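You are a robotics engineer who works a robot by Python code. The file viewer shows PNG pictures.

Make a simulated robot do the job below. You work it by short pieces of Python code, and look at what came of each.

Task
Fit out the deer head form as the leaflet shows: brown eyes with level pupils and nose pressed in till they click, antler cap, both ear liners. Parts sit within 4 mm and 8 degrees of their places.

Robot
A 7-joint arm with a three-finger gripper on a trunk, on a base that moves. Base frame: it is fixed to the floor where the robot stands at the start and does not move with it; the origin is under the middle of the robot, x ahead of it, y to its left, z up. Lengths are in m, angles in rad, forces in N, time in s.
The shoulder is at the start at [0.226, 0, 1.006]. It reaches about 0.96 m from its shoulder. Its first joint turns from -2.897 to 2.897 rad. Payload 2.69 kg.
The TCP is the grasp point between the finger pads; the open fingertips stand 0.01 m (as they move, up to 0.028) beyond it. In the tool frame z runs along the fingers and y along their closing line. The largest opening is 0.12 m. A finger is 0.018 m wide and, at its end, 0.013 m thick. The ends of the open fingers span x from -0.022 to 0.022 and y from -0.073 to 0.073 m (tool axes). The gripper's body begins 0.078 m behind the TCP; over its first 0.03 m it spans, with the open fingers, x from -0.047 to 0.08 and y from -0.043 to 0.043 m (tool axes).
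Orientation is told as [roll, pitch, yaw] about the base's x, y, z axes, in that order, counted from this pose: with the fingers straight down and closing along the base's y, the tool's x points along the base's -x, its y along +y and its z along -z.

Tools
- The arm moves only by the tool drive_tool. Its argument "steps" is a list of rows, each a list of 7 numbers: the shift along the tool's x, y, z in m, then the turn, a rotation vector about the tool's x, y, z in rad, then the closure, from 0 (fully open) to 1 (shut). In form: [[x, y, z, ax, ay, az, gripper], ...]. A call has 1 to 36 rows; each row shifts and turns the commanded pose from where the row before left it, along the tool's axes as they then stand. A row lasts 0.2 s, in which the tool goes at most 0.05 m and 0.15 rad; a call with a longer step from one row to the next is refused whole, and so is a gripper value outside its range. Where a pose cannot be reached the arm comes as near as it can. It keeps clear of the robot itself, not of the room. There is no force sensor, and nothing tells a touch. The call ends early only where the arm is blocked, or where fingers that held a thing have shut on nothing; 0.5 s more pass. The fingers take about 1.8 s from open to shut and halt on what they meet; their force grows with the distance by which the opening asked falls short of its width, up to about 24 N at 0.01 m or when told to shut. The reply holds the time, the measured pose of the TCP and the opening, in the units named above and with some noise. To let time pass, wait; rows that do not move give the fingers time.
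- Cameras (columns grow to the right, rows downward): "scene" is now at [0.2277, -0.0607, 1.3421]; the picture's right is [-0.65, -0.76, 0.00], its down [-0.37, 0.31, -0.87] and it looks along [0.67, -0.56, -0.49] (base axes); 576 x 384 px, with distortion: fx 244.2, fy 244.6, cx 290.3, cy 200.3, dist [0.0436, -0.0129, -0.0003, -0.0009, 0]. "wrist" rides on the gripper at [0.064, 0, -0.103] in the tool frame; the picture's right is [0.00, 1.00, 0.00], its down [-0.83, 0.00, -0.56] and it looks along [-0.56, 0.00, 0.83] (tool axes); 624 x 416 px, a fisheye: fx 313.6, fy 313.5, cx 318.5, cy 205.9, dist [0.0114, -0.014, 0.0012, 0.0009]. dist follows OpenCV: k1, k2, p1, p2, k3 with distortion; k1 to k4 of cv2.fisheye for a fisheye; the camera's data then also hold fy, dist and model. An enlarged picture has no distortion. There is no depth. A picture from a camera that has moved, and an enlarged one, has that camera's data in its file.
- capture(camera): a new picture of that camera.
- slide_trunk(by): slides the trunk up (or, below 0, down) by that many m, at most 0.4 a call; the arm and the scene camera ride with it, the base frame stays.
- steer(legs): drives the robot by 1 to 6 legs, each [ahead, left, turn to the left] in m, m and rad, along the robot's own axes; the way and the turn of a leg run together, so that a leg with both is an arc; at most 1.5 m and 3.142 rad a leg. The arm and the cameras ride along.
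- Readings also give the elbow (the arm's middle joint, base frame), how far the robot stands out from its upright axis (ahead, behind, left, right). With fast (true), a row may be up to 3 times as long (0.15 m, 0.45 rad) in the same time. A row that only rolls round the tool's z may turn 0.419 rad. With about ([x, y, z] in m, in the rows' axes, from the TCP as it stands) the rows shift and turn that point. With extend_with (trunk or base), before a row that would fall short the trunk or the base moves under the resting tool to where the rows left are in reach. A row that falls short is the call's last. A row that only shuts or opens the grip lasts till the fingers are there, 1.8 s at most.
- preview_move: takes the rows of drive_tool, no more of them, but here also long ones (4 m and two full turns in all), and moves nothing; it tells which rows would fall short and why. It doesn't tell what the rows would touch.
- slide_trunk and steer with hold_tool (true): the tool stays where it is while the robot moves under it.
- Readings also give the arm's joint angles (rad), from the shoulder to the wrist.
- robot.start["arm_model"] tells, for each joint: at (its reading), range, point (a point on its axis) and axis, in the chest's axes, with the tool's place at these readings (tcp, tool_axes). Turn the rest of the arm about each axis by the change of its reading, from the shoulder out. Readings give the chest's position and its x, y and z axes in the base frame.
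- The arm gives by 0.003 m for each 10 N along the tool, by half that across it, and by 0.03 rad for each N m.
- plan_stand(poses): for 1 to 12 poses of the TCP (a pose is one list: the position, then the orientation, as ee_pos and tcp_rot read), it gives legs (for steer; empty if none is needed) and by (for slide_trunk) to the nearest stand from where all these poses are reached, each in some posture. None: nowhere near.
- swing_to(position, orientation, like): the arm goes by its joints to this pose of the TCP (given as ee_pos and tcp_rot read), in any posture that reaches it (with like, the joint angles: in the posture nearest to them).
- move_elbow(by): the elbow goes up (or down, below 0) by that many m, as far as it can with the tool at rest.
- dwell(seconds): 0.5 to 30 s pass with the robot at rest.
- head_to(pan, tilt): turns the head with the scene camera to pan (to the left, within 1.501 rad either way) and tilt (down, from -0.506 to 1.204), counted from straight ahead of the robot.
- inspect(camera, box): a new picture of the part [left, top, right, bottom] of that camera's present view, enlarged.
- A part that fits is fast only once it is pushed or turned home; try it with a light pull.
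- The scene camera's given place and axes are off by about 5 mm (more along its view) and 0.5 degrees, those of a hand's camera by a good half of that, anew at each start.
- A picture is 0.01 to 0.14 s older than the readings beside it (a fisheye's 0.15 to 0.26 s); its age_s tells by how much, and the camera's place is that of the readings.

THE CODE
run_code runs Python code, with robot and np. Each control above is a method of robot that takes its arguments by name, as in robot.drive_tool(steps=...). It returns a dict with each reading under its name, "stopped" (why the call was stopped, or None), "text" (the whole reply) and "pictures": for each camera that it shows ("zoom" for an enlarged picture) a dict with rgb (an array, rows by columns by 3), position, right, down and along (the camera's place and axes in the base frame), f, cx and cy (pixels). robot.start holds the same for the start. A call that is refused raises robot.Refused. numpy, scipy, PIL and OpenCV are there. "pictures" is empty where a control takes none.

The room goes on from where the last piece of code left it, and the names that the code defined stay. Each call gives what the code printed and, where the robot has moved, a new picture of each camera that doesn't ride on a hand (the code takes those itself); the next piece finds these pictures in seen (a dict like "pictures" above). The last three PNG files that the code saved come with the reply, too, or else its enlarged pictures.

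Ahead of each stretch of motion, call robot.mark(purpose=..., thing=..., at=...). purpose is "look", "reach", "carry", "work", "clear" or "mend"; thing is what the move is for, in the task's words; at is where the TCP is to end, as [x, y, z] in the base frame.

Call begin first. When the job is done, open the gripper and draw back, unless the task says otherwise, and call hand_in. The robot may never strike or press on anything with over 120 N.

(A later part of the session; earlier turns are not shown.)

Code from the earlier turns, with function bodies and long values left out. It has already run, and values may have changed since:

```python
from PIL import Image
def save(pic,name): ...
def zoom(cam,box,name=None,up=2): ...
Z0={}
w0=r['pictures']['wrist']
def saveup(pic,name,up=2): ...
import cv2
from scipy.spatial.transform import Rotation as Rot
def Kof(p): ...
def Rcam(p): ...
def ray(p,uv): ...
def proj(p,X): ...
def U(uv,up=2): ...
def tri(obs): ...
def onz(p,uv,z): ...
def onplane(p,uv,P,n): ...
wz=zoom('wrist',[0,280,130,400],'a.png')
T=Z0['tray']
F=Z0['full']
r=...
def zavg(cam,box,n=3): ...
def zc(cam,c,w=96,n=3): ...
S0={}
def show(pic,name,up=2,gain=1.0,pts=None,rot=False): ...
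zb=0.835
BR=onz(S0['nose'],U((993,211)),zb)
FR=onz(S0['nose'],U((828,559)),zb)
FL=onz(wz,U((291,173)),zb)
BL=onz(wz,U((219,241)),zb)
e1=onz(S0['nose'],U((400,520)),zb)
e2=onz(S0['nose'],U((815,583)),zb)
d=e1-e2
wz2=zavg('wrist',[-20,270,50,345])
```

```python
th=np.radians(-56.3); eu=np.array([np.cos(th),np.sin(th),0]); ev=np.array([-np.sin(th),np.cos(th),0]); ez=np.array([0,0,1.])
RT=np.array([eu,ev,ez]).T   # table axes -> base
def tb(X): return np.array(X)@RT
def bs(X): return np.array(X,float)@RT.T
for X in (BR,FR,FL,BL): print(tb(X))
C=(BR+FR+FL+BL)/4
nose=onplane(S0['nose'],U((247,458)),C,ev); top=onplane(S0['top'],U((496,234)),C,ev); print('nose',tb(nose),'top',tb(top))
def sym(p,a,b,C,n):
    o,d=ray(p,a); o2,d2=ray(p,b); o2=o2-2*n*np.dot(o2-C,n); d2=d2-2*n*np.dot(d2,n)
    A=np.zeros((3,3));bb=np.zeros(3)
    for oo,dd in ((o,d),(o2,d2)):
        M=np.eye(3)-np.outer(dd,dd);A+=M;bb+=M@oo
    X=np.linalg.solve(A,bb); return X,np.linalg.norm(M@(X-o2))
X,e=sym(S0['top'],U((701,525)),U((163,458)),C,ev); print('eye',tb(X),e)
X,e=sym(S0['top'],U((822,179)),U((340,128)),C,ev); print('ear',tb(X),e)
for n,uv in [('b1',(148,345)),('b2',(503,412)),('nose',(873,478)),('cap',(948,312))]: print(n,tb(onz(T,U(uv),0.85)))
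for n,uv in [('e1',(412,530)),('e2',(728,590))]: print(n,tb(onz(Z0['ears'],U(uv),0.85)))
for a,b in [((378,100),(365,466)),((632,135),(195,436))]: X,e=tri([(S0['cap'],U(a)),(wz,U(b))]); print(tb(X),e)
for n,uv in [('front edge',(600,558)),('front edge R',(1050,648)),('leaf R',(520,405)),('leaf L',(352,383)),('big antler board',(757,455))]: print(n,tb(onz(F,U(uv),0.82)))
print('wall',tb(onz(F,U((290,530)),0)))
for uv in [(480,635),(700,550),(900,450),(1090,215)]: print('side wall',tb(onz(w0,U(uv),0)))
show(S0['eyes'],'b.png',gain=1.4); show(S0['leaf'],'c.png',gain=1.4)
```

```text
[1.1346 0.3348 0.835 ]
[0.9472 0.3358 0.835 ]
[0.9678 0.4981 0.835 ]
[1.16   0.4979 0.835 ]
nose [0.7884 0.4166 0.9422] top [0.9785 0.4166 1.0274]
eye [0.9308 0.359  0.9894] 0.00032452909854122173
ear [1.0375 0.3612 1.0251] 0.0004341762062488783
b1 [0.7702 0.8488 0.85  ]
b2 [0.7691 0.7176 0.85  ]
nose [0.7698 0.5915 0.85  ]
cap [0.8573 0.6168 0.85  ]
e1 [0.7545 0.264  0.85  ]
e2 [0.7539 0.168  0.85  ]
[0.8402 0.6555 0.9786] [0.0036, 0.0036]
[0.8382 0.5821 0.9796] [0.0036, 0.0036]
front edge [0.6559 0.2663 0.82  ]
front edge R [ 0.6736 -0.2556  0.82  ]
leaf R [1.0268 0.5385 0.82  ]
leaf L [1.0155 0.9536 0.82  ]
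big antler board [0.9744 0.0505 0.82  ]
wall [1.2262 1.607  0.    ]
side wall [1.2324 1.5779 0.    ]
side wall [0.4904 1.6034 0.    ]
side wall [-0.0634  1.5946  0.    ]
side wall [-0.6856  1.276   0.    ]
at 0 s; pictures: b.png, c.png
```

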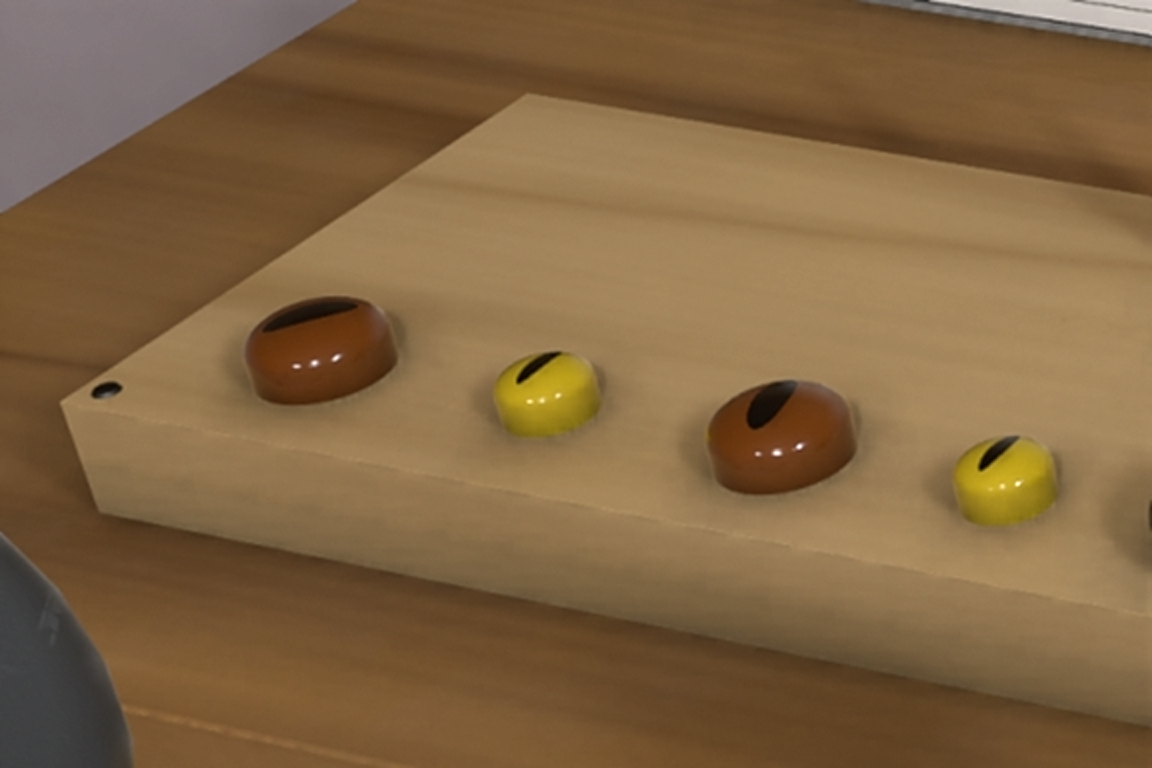

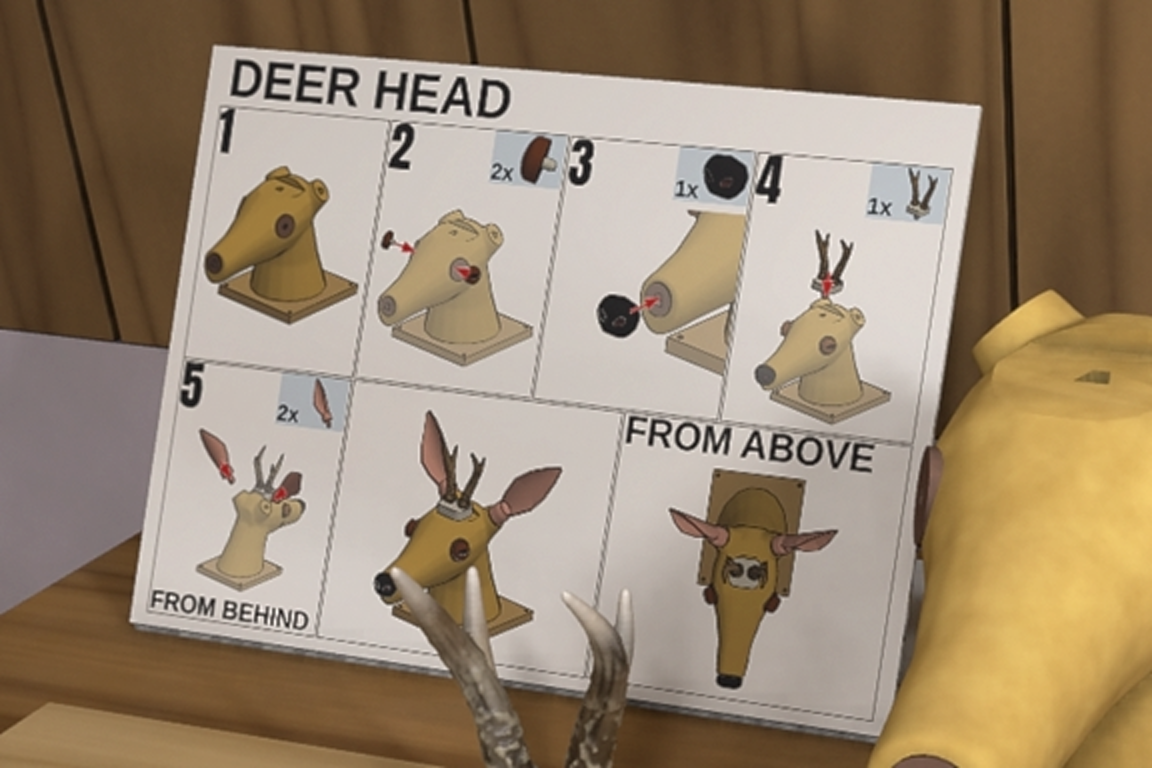

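```python
AM=robot.start['arm_model']; Q0=np.array(AM['at']); QR=np.array(AM['range']); PT=np.array(AM['point']); AX=np.array(AM['axis']); AX=AX/np.linalg.norm(AX,axis=1)[:,None]
def rv(v): return cv2.Rodrigues(np.array(v,float))[0]
def logR(R): return Rot.from_matrix(R).as_rotvec()
def nrm(v): v=np.array(v,float); return v/np.linalg.norm(v)
TA=np.array(AM['tool_axes']).T; _u,_s,_v=np.linalg.svd(TA); TA=_u@_v
def fk(q):
    R=np.eye(3);t=np.zeros(3);P=[];A=[]
    for i in range(7):
        P.append(R@PT[i]+t);A.append(R@AX[i])
        Ri=rv(AX[i]*(q[i]-Q0[i])); t=R@(PT[i]-Ri@PT[i])+t; R=R@Ri
    return R@np.array(AM['tcp'])+t,R@TA,np.array(P),np.array(A)
def ik(p,R,q,it=60):
    q=np.array(q,float)
    for k in range(it):
        pp,RR,P,A=fk(q); e=np.r_[p-pp,0.3*logR(R@RR.T)]
        if np.linalg.norm(e)<1e-4: return q,True
        J=np.r_[np.cross(A,pp-P).T,0.3*A.T]
        dq=J.T@np.linalg.solve(J@J.T+1e-4*np.eye(6),e)
        lim=((q<=QR[:,0])&(dq<0))|((q>=QR[:,1])&(dq>0))
        if lim.any():
            J[:,lim]=0; dq=J.T@np.linalg.solve(J@J.T+1e-4*np.eye(6),e)
        m=np.abs(dq).max(); q=np.clip(q+dq*min(1,0.4/max(m,1e-9)),QR[:,0],QR[:,1])
    return q,False
RD=np.diag([-1.,1,-1])
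def rpy2R(r): return Rot.from_euler('xyz',r).as_matrix()@RD
def R2rpy(R): return Rot.from_matrix(R@RD).as_euler('xyz')
def frame(z,x):
    z=nrm(z); x=np.array(x,float); x=nrm(x-z*np.dot(x,z)); return np.array([x,np.cross(z,x),z]).T
for n,a,b in [('b1',(262,329),(357,301)),('b2',(752,427),(795,381))]:
    d=tb(onz(S0['eyes'],U(b),0.862)-onz(S0['eyes'],U(a),0.862)); print(n,np.degrees(np.arctan2(d[1],d[0])),np.linalg.norm(d))
nR=nrm([-0.42,0.89,0.17]); nL=nR*[1,-1,1]
poses={'b1':([0.77,0.85,0.88],frame([0,0,-1],[-0.4,-0.9,0])),'b2':([0.77,0.72,0.88],frame([0,0,-1],[-0.4,0.9,0])),'b2f':([0.77,0.72,0.88],frame([0,0,-1],[0.4,-0.9,0])),
'eR':(np.array([0.93,0.474,0.989])+0.03*nR,frame(-nR,[0,0,1])),'eL':(np.array([0.93,0.359,0.989])+0.07*nL,frame(-nL,[0,0,1])),
'nosepick':([0.77,0.59,0.88],frame([0,0,-1],[1,0,0])),'nosepick2':([0.77,0.59,0.88],frame([0,0,-1],[-1,0,0])),
'nose':([0.71,0.417,0.955],frame([1,0,-0.17],[0,0,1])),'nose2':([0.71,0.417,0.955],frame([1,0,-0.17],[0,0,-1])),
'cappick':([0.85,0.617,0.87],frame([1,0,-0.8],[0,0,1])),'cap':([0.97,0.417,1.07],frame([1,0,-0.8],[0,0,1])),
'earpick':([0.745,0.168,0.875],frame([1,0,-0.6],[0,0,1]))}
rng=np.random.default_rng(0)
def sols(p,R,ch,Rc=np.eye(3),n=40):
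    out=[]
    for k in range(n):
        q,ok=ik(Rc.T@(np.array(p)-ch),Rc.T@R,rng.uniform(QR[:,0],QR[:,1])*[0.4,0,0.9,1,1,1,1]+[0,1.8,0,0,0,0,0])
        if ok: out.append((q,Rc@fk(q)[2][3]+ch,np.min(np.minimum(q-QR[:,0],QR[:,1]-q))))
    return out
ch=np.array([0.02+0.126,0.47,1.006])
for n,(p,R) in poses.items():
    s=[x for x in sols(p,R,ch) if x[1][2]>0.98]; s.sort(key=lambda x:-x[2]); print(n,len(s))
    seenk=set()
    for q,e,m in s:
        k=(q[2]>0,q[5]>0)
        if k in seenk: continue
        seenk.add(k); print('   ',q.round(2),e.round(2),round(m,2))
```

```text
b1 -36.75579506847482 0.021010317072855382
b2 8.192845533818241 0.01950138322759998
b1 18
    [-1.17  1.79  1.61  1.06 -1.78 -1.64 -1.05] [0.42 0.78 1.08] 0.36
    [-1.16  1.84  1.7   1.06  1.28  1.59  2.1 ] [0.42 0.78 1.1 ] 0.32
    [-0.1   1.66 -1.38  1.06  1.55 -1.77  0.01] [0.6  0.54 1.04] 0.23
    [-0.22  2.12 -2.27  1.06 -0.73  1.34  2.97] [0.55 0.57 1.17] 0.03
b2 26
    [ 0.28  1.75 -1.49  1.43  1.74 -1.67  2.31] [0.6  0.41 1.07] 0.34
    [ 0.28  1.74 -1.48  1.43 -1.41  1.68 -0.83] [0.6  0.41 1.07] 0.33
    [-1.17  1.85  1.61  1.43  1.29  1.57 -2.24] [0.41 0.78 1.1 ] 0.31
    [-1.16  1.69  1.42  1.43 -1.67 -1.73  0.87] [0.42 0.78 1.05] 0.28
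b2f 21
    [ 0.28  1.76 -1.51  1.43  1.75 -1.66 -0.83] [0.59 0.41 1.08] 0.35
    [-1.17  1.75  1.49  1.43  1.41  1.68  0.88] [0.42 0.78 1.07] 0.33
    [-1.17  1.72  1.45  1.43 -1.7  -1.71 -2.27] [0.42 0.78 1.06] 0.3
    [ 0.26  2.   -1.78  1.43 -1.12  1.44  2.24] [0.57 0.42 1.15] 0.17
eR 11
    [-1.    1.84  1.87  1.27 -0.29  0.92  1.69] [0.46 0.75 1.09] 0.32
    [-1.02  1.51  1.41  1.27 -2.72 -0.94 -1.87] [0.46 0.76 0.99] 0.14
    [ 0.12  2.   -2.15  1.27 -2.18  1.93  2.03] [0.58 0.46 1.14] 0.08
    [ 0.15  1.97 -2.08  1.27  0.89 -1.96 -1.14] [0.59 0.45 1.13] 0.04
eL 11
    [ 1.04  1.48 -1.27  0.93 -0.49  1.33 -1.33] [0.46 0.18 0.98] 0.68
    [ 1.02  1.85 -2.03  0.93 -2.77 -1.31  1.43] [0.46 0.19 1.09] 0.1
    [ 0.32  2.    2.48  0.93  1.89  1.91 -1.99] [0.56 0.34 1.13] 0.09
    [ 0.34  2.01  2.51  0.93 -1.28 -1.9   1.15] [0.56 0.34 1.13] 0.06
nosepick 19
    [ 0.6   1.84 -1.55  1.62  1.84 -1.58 -2.13] [0.55 0.3  1.1 ] 0.32
    [-1.05  1.86  1.56  1.62  1.28  1.56 -0.56] [0.45 0.75 1.11] 0.31
    [-1.05  1.92  1.63  1.62 -1.92 -1.5   2.6 ] [0.44 0.75 1.13] 0.24
    [ 0.57  1.6  -1.32  1.62 -1.53  1.82  1.05] [0.57 0.3  1.03] 0.19
nosepick2 24
    [-1.05  1.77  1.48  1.62 -1.77 -1.65 -0.58] [0.45 0.76 1.08] 0.36
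    [ 0.6   1.92 -1.63  1.62  1.92 -1.5   0.99] [0.54 0.31 1.13] 0.24
    [ 0.58  1.65 -1.37  1.62 -1.48  1.77 -2.09] [0.56 0.3  1.04] 0.23
    [-1.    2.16  1.88  1.62  0.97  1.29  2.71] [0.44 0.71 1.2 ] 0.01
nose 0
nose2 0
cappick 16
    [ 0.67  1.66 -1.6   2.01  0.75 -1.35 -1.67] [0.55 0.28 1.04] 0.5
    [-1.34  1.68  1.61  2.01  2.19  0.84 -0.97] [0.36 0.81 1.04] 0.48
    [ 0.67  1.64 -1.59  2.01 -2.4   1.36  1.46] [0.55 0.27 1.03] 0.46
    [-1.24  2.13  1.94  2.01 -0.88 -0.47  1.72] [0.38 0.76 1.19] 0.04
cap 25
    [ 0.72  1.53 -0.94  1.47 -2.23  1.45  0.55] [0.54 0.25 1.01] 0.56
    [ 0.77  1.61 -1.04  1.47  1.01 -1.37 -2.53] [0.53 0.24 1.04] 0.47
    [-0.5   1.5   0.91  1.47 -0.76 -1.56  2.48] [0.58 0.62 1.  ] 0.45
    [-0.5   1.5   0.9   1.47  2.39  1.56 -0.66] [0.58 0.62 1.  ] 0.45
earpick 13
    [-0.23  1.78  1.72  2.09  2.44  1.66 -1.9 ] [0.6  0.52 1.08] 0.34
    [-0.25  1.6   1.61  2.09 -0.57 -1.77  1.39] [0.6  0.52 1.01] 0.24
    [ 1.76  2.01 -1.88  2.09 -2.4   0.19  1.18] [0.22 0.14 1.15] 0.16
    [ 1.69  2.16 -2.01  2.09 -0.21 -0.14 -0.89] [0.24 0.16 1.19] 0.0
at 0 s; pictures: none, as the robot has not moved
```

```python
def ik3(p,R,q,q3,it=40):
    q=np.array(q,float); q[2]=q3
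    for k in range(it):
        pp,RR,P,A=fk(q); e=np.r_[p-pp,0.3*logR(R@RR.T)]
        if np.linalg.norm(e)<1e-4: return q,True
        J=np.r_[np.cross(A,pp-P).T,0.3*A.T]; J[:,2]=0
        dq=J.T@np.linalg.solve(J@J.T+1e-4*np.eye(6),e)
        m=np.abs(dq).max(); q=q+dq*min(1,0.5/max(m,1e-9))
    return q,False
seeds={'b1':[-0.1,1.66,-1.38,1.06,-1.59,1.77,3.0],'eR':[0.12,2,-2.15,1.27,-2.18,1.93,2.03],'eL':[1.04,1.48,-1.27,0.93,-0.49,1.33,-1.33],'nose':[1.2,1.6,-1.6,2.3,-2.8,1.2,1.5],'cap':[0.72,1.53,-0.94,1.47,-2.23,1.45,0.55]}
def best(n,sh):
    p,R=poses[n]; ch=np.array([sh[0]-0.1,sh[1],1.006]); b=(-9,None)
    q=seeds[n]
    for q3 in np.arange(-1.2,-2.45,-0.2):
        q,ok=ik3(np.array(p)-ch,R,q,q3)
        if not ok: q=seeds[n]; continue
        qq=(q+np.pi)%(2*np.pi)-np.pi
        m=np.min(np.minimum(qq-QR[:,0],QR[:,1]-qq)[:6])
        if m>b[0]: b=(m,qq)
    return b
for us in (0.12,0.2,0.28,0.34):
    for vs in (0.45,0.55,0.65,0.75):
        print(us,vs,{n:round(float(best(n,(us,vs))[0]),2) for n in seeds})
```

```text
0.12 0.45 {'b1': -9.0, 'eR': -9.0, 'eL': -9.0, 'nose': -0.1, 'cap': 0.4}
0.12 0.55 {'b1': -9.0, 'eR': 0.37, 'eL': -9.0, 'nose': 0.14, 'cap': 0.39}
0.12 0.65 {'b1': 0.33, 'eR': 0.34, 'eL': -9.0, 'nose': 0.41, 'cap': -9.0}
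0.12 0.75 {'b1': 0.35, 'eR': 0.34, 'eL': -9.0, 'nose': 0.71, 'cap': -9.0}
0.2 0.45 {'b1': 0.35, 'eR': 0.17, 'eL': 0.61, 'nose': -0.1, 'cap': 0.43}
0.2 0.55 {'b1': 0.36, 'eR': 0.17, 'eL': -9.0, 'nose': 0.11, 'cap': 0.43}
0.2 0.65 {'b1': 0.34, 'eR': 0.24, 'eL': -9.0, 'nose': 0.28, 'cap': 0.43}
0.2 0.75 {'b1': 0.32, 'eR': 0.24, 'eL': -9.0, 'nose': 0.51, 'cap': 0.39}
0.28 0.45 {'b1': 0.37, 'eR': 0.04, 'eL': 0.76, 'nose': -0.21, 'cap': 0.41}
0.28 0.55 {'b1': 0.31, 'eR': 0.04, 'eL': 0.51, 'nose': -0.1, 'cap': 0.42}
0.28 0.65 {'b1': 0.28, 'eR': 0.1, 'eL': -9.0, 'nose': 0.1, 'cap': 0.43}
0.28 0.75 {'b1': 0.3, 'eR': 0.23, 'eL': -9.0, 'nose': 0.36, 'cap': 0.43}
0.34 0.45 {'b1': 0.33, 'eR': -0.03, 'eL': 0.8, 'nose': -0.38, 'cap': 0.35}
0.34 0.55 {'b1': 0.28, 'eR': -0.02, 'eL': 0.6, 'nose': -0.23, 'cap': 0.37}
0.34 0.65 {'b1': 0.32, 'eR': -0.01, 'eL': -9.0, 'nose': -0.0, 'cap': 0.41}
0.34 0.75 {'b1': 0.36, 'eR': 0.17, 'eL': -9.0, 'nose': 0.27, 'cap': 0.43}
at 0 s; pictures: none, as the robot has not moved
```

```python
def leg_to(cur,goal):
    x,y,h=cur; d=np.array(goal[:2])-[x,y]; c,s=np.cos(h),np.sin(h); d=np.array([c*d[0]+s*d[1],-s*d[0]+c*d[1]]); t=goal[2]-h
    if abs(t)>1e-6:
        c,s=np.cos(t/2),np.sin(t/2); d=np.array([c*d[0]+s*d[1],-s*d[0]+c*d[1]])*(t/2)/np.sin(t/2)
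    return [float(d[0]),float(d[1]),float(t)]
g=bs([0.02,0.46,0]); L=leg_to([0,0,0],[g[0],g[1],th]); print(L)
robot.mark(purpose='reach',thing='brown eye',at=[float(x) for x in bs([0.535,0.78,1.0])])
r=robot.steer(legs=[L]); print(r['text'])
r=robot.head_to(pan=0.05,tilt=0.62); print(r['text']); LAST=r
print(tb(r['ee_pos']),tb(r['chest position']))
```

```text
[0.2443669403230831, 0.41255167240502977, -0.9826203688728075]
time: 2.6
ee_pos: [0.5323, 0.3154, 0.9999]
tcp_rot: [0.001, 0.0, -0.032]
grip_width: 0.1203
joint angles: [0.154, 1.861, -1.171, 1.855, -1.164, 1.852, -1.319]
elbow: [0.5747, -0.0241, 1.1221]
trunk travel left (down, up): [-0.583, 0.03]
robot x, y, heading: [0.0071, 0.0158, -0.036]
stands out: [0.636, 0.306, 0.401, 0.306]
chest position: [0.1355, 0.0097, 1.0053]
chest axes: [[0.9995, -0.0324, 0.0], [0.0324, 0.9995, 0.0], [0.0, 0.0, 1.0]]
head pan, tilt: [-0.702, 0.506]
stopped in leg 1: the robot was blocked (the scanner: something stands in the base's way); the commanded pose is now the measured one
time: 4.1
ee_pos: [0.5323, 0.3154, 0.9999]
tcp_rot: [0.001, 0.0, -0.032]
grip_width: 0.1203
joint angles: [0.154, 1.861, -1.171, 1.855, -1.164, 1.852, -1.319]
elbow: [0.5747, -0.0241, 1.1221]
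trunk travel left (down, up): [-0.583, 0.03]
robot x, y, heading: [0.0071, 0.0158, -0.036]
stands out: [0.636, 0.306, 0.401, 0.306]
chest position: [0.1355, 0.0097, 1.0053]
chest axes: [[0.9995, -0.0324, 0.0], [0.0324, 0.9995, 0.0], [0.0, 0.0, 1.0]]
head pan, tilt: [0.051, 0.618]
[0.0329 0.6178 0.9999] [0.0671 0.1181 1.0053]
at 4 s; pictures: scene
```

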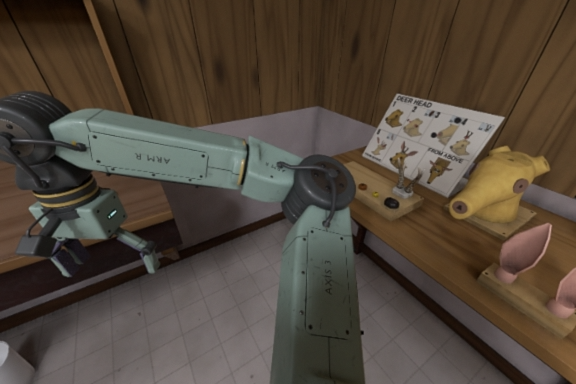

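```python
robot.mark(purpose='look',thing='floor beside the base',at=[0.532,0.315,1.0])
r=robot.head_to(pan=1.45,tilt=1.15); print(r['text'][-60:], r['pictures'].keys())
pl=robot.capture(camera='scene')['pictures']['scene']; show(pl,'a.png',gain=1.4)
w1=robot.capture(camera='wrist')['pictures']['wrist']; show(w1,'b.png',gain=1.4)
```

```text
0.9995, 0.0], [0.0, 0.0, 1.0]]
head pan, tilt: [1.449, 1.15] dict_keys([])
at 6 s; pictures: scene, a.png, b.png
```

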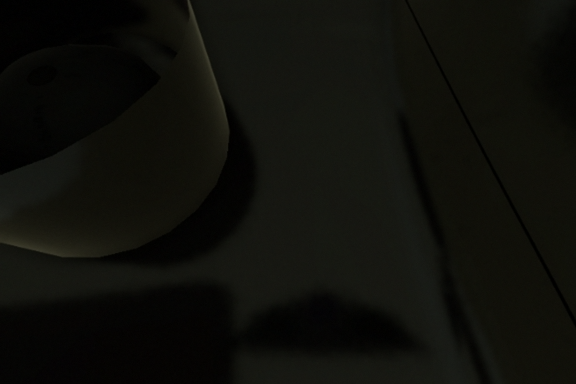

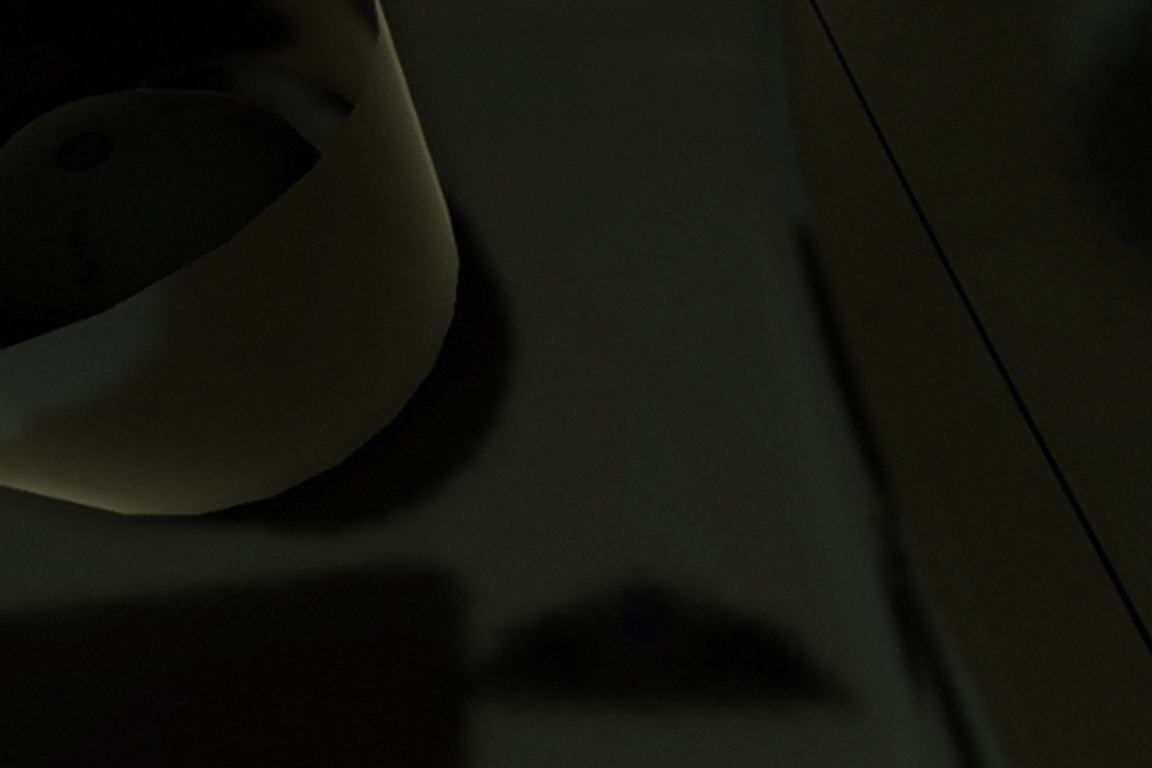

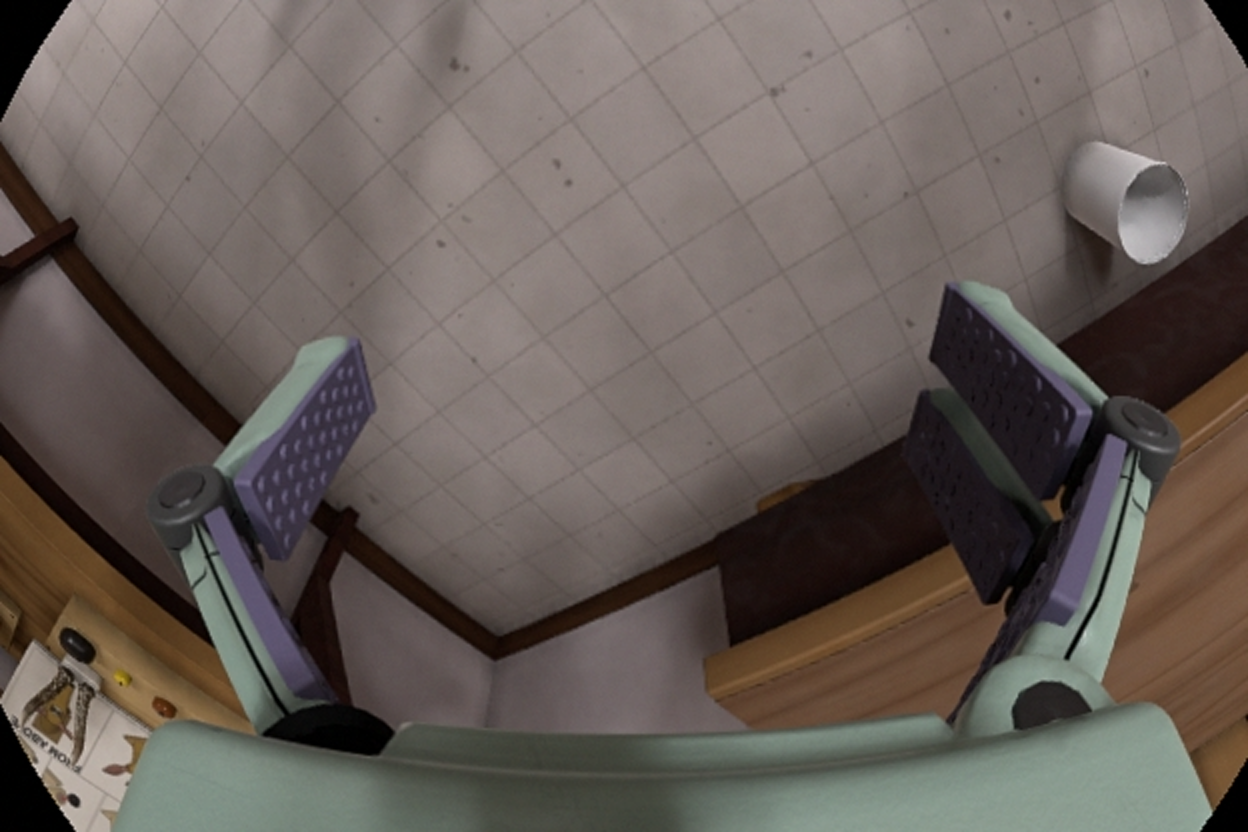

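```python
z=zavg('wrist',[100,0,540,60],1); show(z,'b.png',gain=1.4,up=1.5); print(z['f'],z['cx'],z['cy'],z['rgb'].shape)
h,w=z['rgb'].shape[:2]
for uv in [(0,0),(w/2,0),(w,0)]: print(onz(z,uv,0))
r=robot.head_to(pan=0.55,tilt=1.15)
pl=robot.capture(camera='scene')['pictures']['scene']; show(pl,'a.png',gain=1.4)
```

```text
298.7 308.5 533.3 (624, 624, 3)
[-0.1114 -0.291   0.    ]
[-0.0945  0.3401  0.    ]
[-0.0775  0.9718  0.    ]
at 8 s; pictures: scene, b.png, a.png
```

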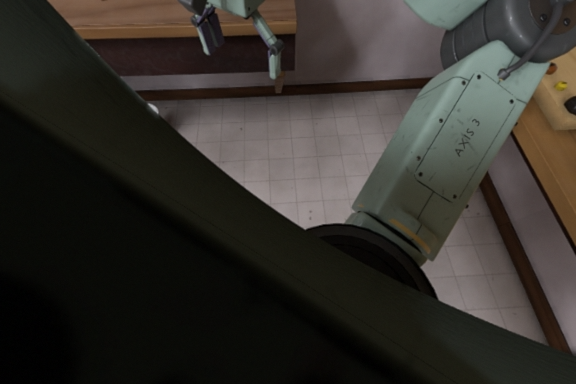

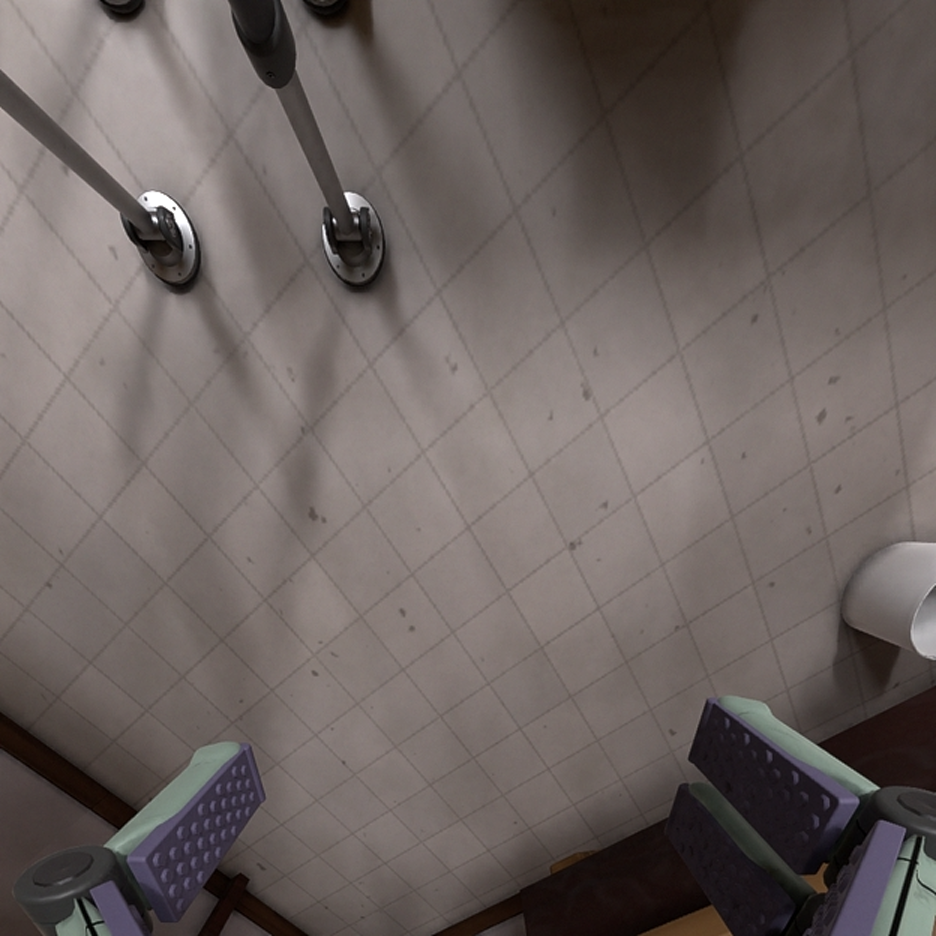

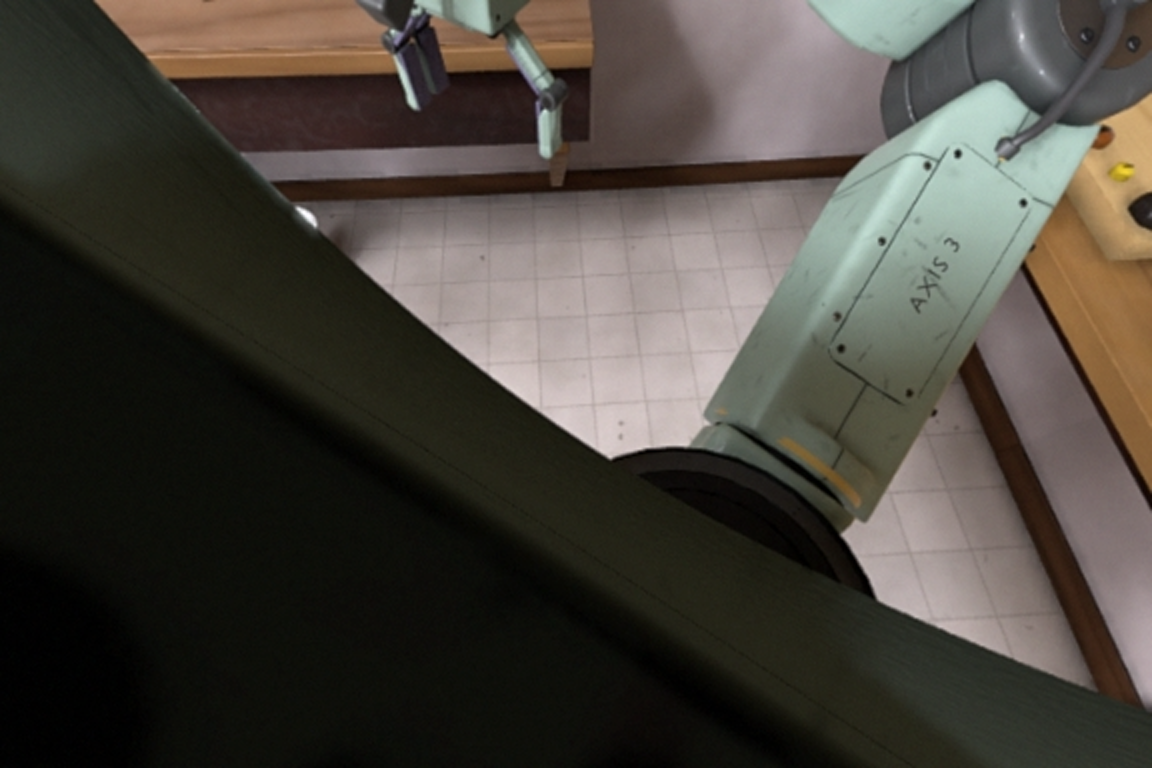

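```python
for nm,box in (('a.png',[20,0,624,12]),('b.png',[200,0,624,12])):
    try:
        z=zavg('wrist',box,1); show(z,nm,gain=1.4,up=1.5); print(z['f'],z['cx'],z['cy'],z['rgb'].shape)
        h,w=z['rgb'].shape[:2]
        for uv in [(0,0),(w/2,0),(w,0)]: print(onz(z,uv,0))
        if nm=='a.png': zA=z
    except Exception as e: print(e)
```

```text
145.5 311.8 311.8 (624, 624, 3)
[-0.2328 -0.8313  0.    ]
[-0.2016  0.3367  0.    ]
[-0.1704  1.5066  0.    ]
238.7 112.0 511.6 (624, 624, 3)
[-0.2086  0.0802  0.    ]
[-0.1895  0.7928  0.    ]
[-0.1705  1.5061  0.    ]
at 8 s; pictures: a.png, b.png
```

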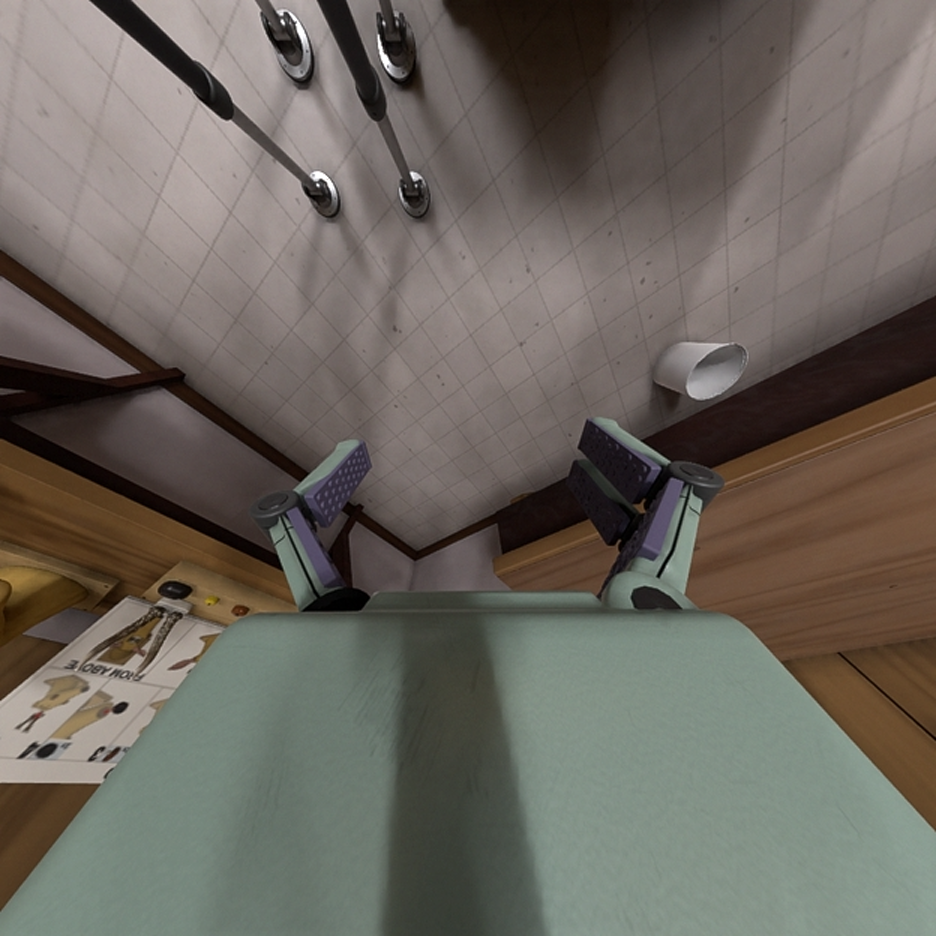

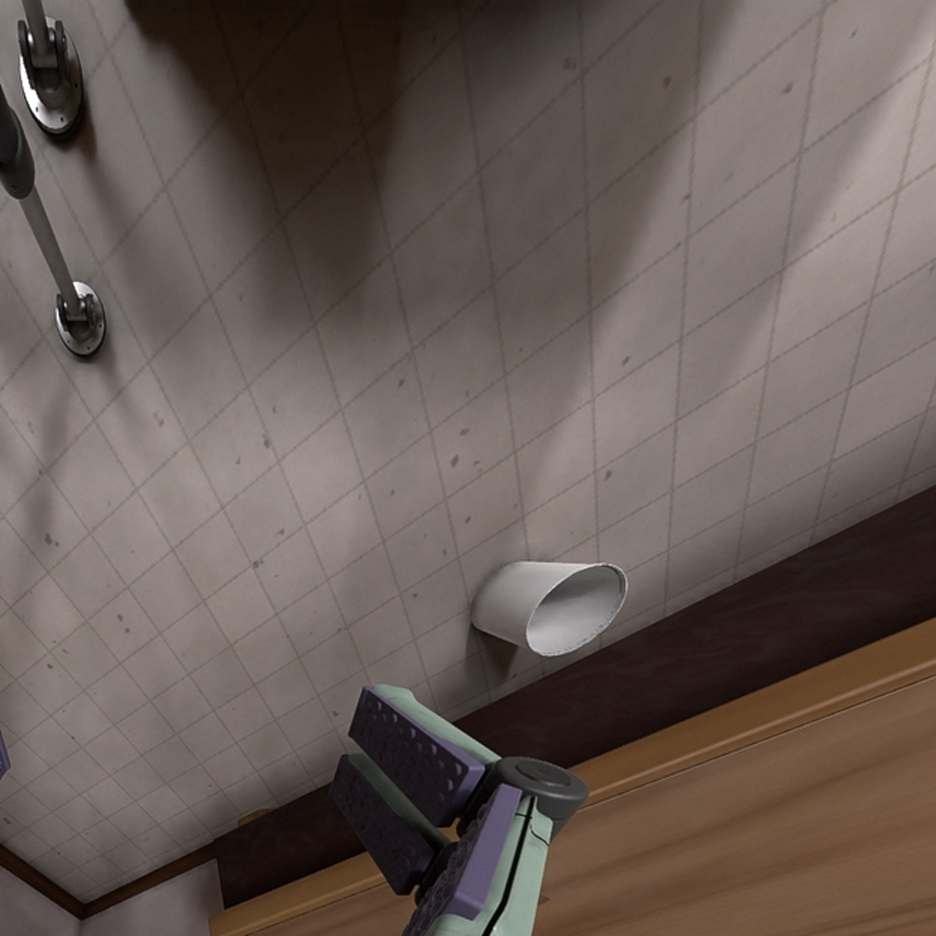

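```python
cur=[0.008,0.012,-0.0324]; mid=[0.2,0.01,-0.15]
legs=[leg_to(cur,mid),leg_to(mid,[g[0],g[1],th])]; print(legs)
robot.mark(purpose='reach',thing='brown eye',at=[float(x) for x in bs([0.535,0.78,1.0])])
r=robot.steer(legs=legs); print(r['text'])
if not r['stopped']:
    r=robot.head_to(pan=0.05,tilt=0.62)
LAST=r
print(tb(r['ee_pos']),tb(r['chest position']))
```

```text
[[0.19149455404752364, 0.015503380276033178, -0.1176], [0.04210413507965284, 0.3056313139452084, -0.8326203688728074]]
time: 11.8
ee_pos: [0.9419, -0.0099, 1.0003]
tcp_rot: [0.002, 0.0, -0.985]
grip_width: 0.1203
joint angles: [0.154, 1.861, -1.171, 1.855, -1.164, 1.852, -1.319]
elbow: [0.6928, -0.2426, 1.1197]
trunk travel left (down, up): [-0.583, 0.03]
robot x, y, heading: [0.392, 0.2384, -0.979]
stands out: [0.636, 0.306, 0.401, 0.306]
chest position: [0.4615, 0.1351, 1.0058]
chest axes: [[0.5547, -0.8321, 0.0001], [0.8321, 0.5547, 0.0003], [-0.0003, -0.0001, 1.0]]
head pan, tilt: [0.55, 1.15]
[0.531  0.7786 1.0002] [0.1438 0.4594 1.0058]
at 13 s; pictures: scene
```

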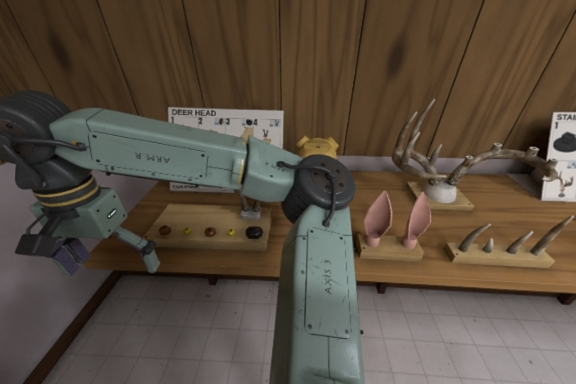

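```python
robot.mark(purpose='look',thing='deer head form',at=[float(x) for x in LAST['ee_pos']])
r=robot.move_elbow(by=-0.13); print(r['text']); LAST=r
S1={}
S1['full']=robot.capture(camera='scene')['pictures']['scene']
def zat(cam,X,w=96,n=3):
    p=robot.capture(camera=cam)['pictures'][cam]; uv=proj(p,bs(X))[0]
    H,W=p['rgb'].shape[:2]; h=w*2/3 if cam=='scene' else w
    box=[max(0,uv[0]-w/2),max(0,uv[1]-h/2),min(W,uv[0]+w/2),min(H,uv[1]+h/2)]
    return zavg(cam,box,n)
S1['top']=zat('scene',[0.97,0.417,1.01],66)
S1['nose']=zat('scene',[0.80,0.417,0.95],72)
S1['cap']=zat('scene',[0.82,0.63,0.89],96)
S1['eyes']=zat('scene',[0.77,0.79,0.86],90)
S1['ears']=zat('scene',[0.755,0.215,0.91],110)
W1=robot.capture(camera='wrist')['pictures']['wrist']
show(S1['top'],'a.png',gain=1.3); show(S1['nose'],'b.png',gain=1.3); show(W1,'c.png',gain=1.4)
```

```text
time: 14.1
ee_pos: [0.9423, -0.0098, 1.0003]
tcp_rot: [0.003, 0.0, -0.985]
grip_width: 0.1203
joint angles: [0.084, 1.721, -1.066, 1.855, -1.262, 2.0, -1.262]
elbow: [0.7179, -0.2411, 1.0736]
out of reach, approached as far as the arm can: row 1
trunk travel left (down, up): [-0.583, 0.03]
robot x, y, heading: [0.3923, 0.2386, -0.979]
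stands out: [0.646, 0.306, 0.401, 0.306]
chest position: [0.4619, 0.1356, 1.0055]
chest axes: [[0.5545, -0.8322, 0.0001], [0.8322, 0.5545, 0.0001], [-0.0001, 0.0001, 1.0]]
head pan, tilt: [0.051, 0.62]
at 14 s; pictures: scene, a.png, b.png, c.png
```

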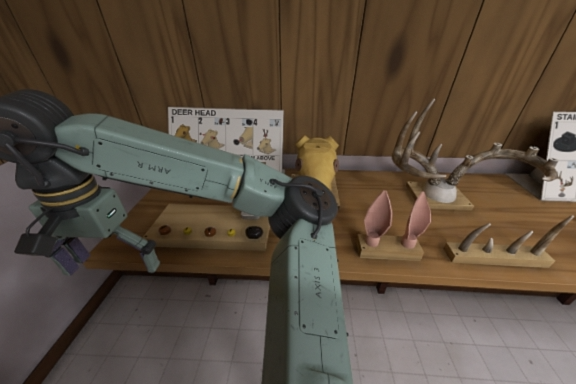

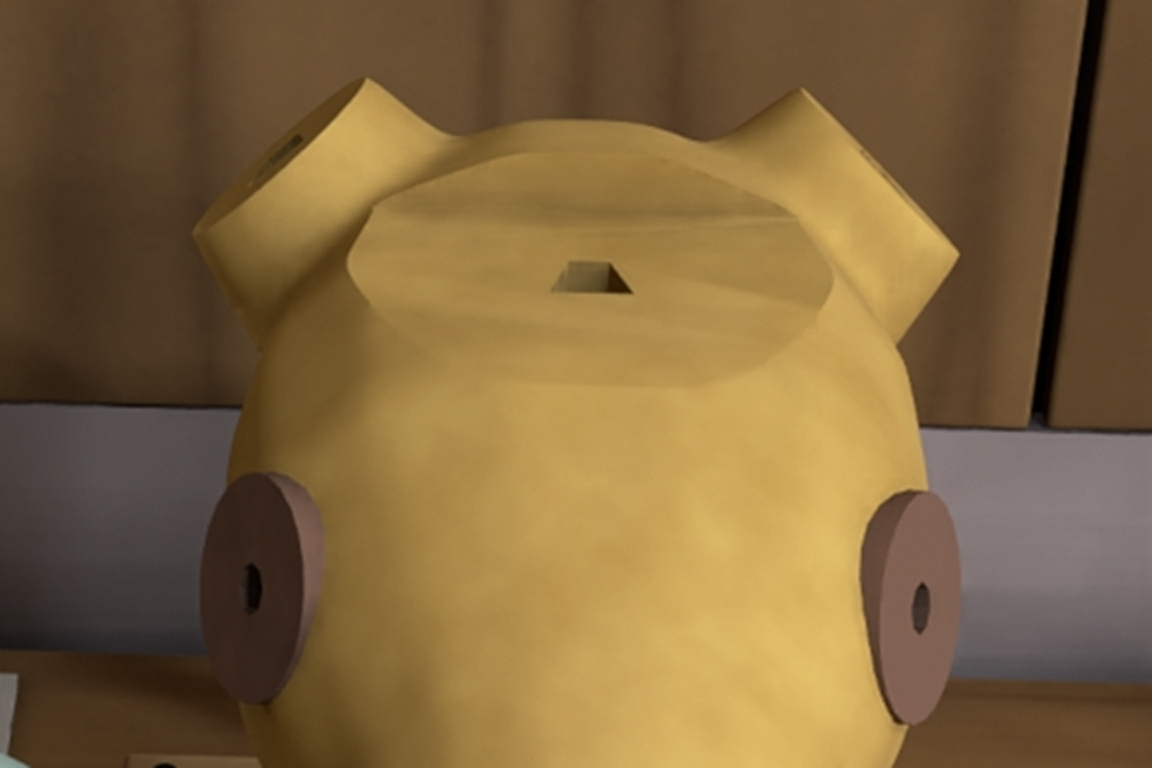

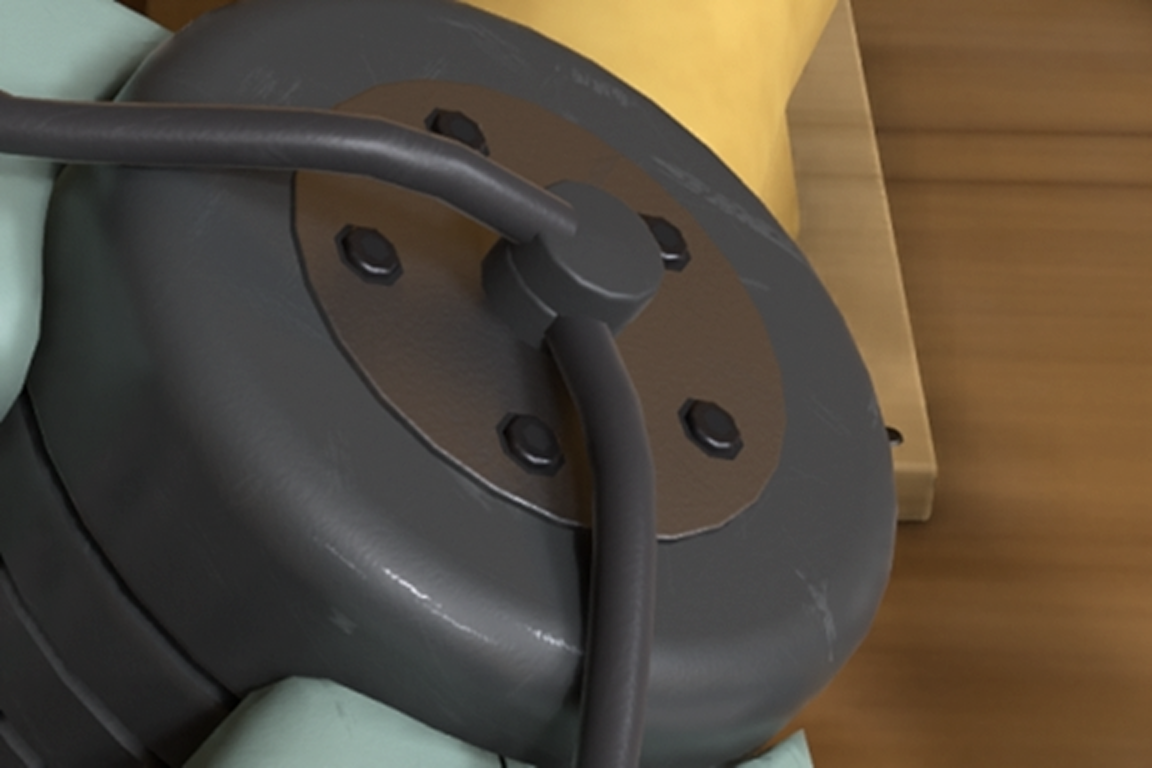

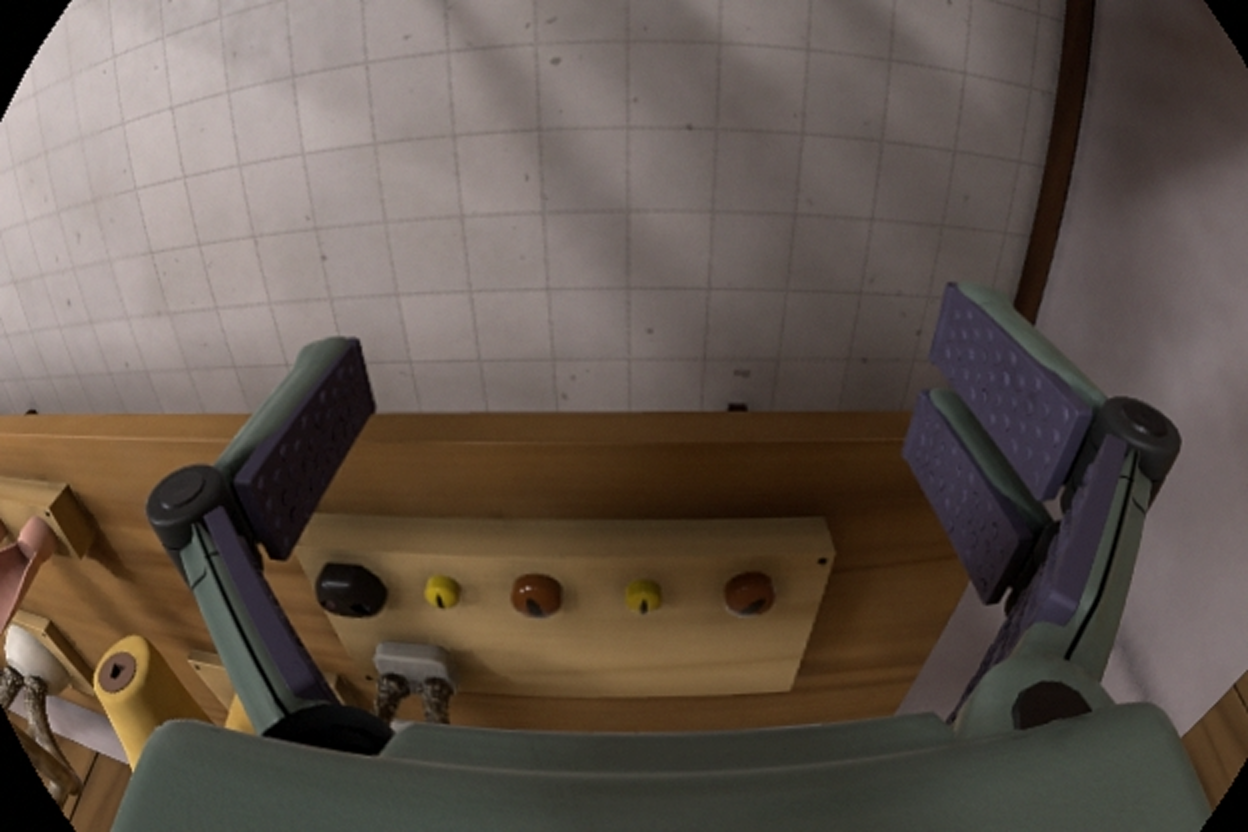

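```python
def zw(X,fov=0.2,n=3,cam='wrist'):
    # enlarged view round table point X, half-angle fov (tan units)
    p=robot.capture(camera=cam)['pictures'][cam]; uv=proj(p,bs(X))[0]
    H,W=p['rgb'].shape[:2]; w=fov*p['f']
    uv=np.clip(uv,[2,2],[W-2,H-2])
    box=[max(0,uv[0]-w),max(0,uv[1]-w),min(W,uv[0]+w),min(H,uv[1]+w)]
    return zavg(cam,box,n)
Wa={}
Wa['nose']=zw([0.8,0.6,0.86],0.16); Wa['b2']=zw([0.77,0.718,0.86],0.12); Wa['b1']=zw([0.76,0.86,0.86],0.14); Wa['snout']=zw([0.79,0.417,0.942],0.07)
for k,z in Wa.items(): print(k,z['f'],z['rgb'].shape)
show(Wa['nose'],'a.png',gain=1.5); show(Wa['b1'],'b.png',gain=1.5); show(Wa['snout'],'c.png',gain=1.5)
print(W1['position'],W1['right'],W1['along'])
```

```text
nose 1373.3 (624, 624, 3)
b2 2249.1 (624, 624, 3)
b1 1905.4 (624, 624, 3)
snout 1468.7 (624, 624, 3)
[0.9066 0.0415 1.1022] [0.8312 0.556  0.0017] [ 0.3093 -0.4598 -0.8325]
at 14 s; pictures: a.png, b.png, c.png
```

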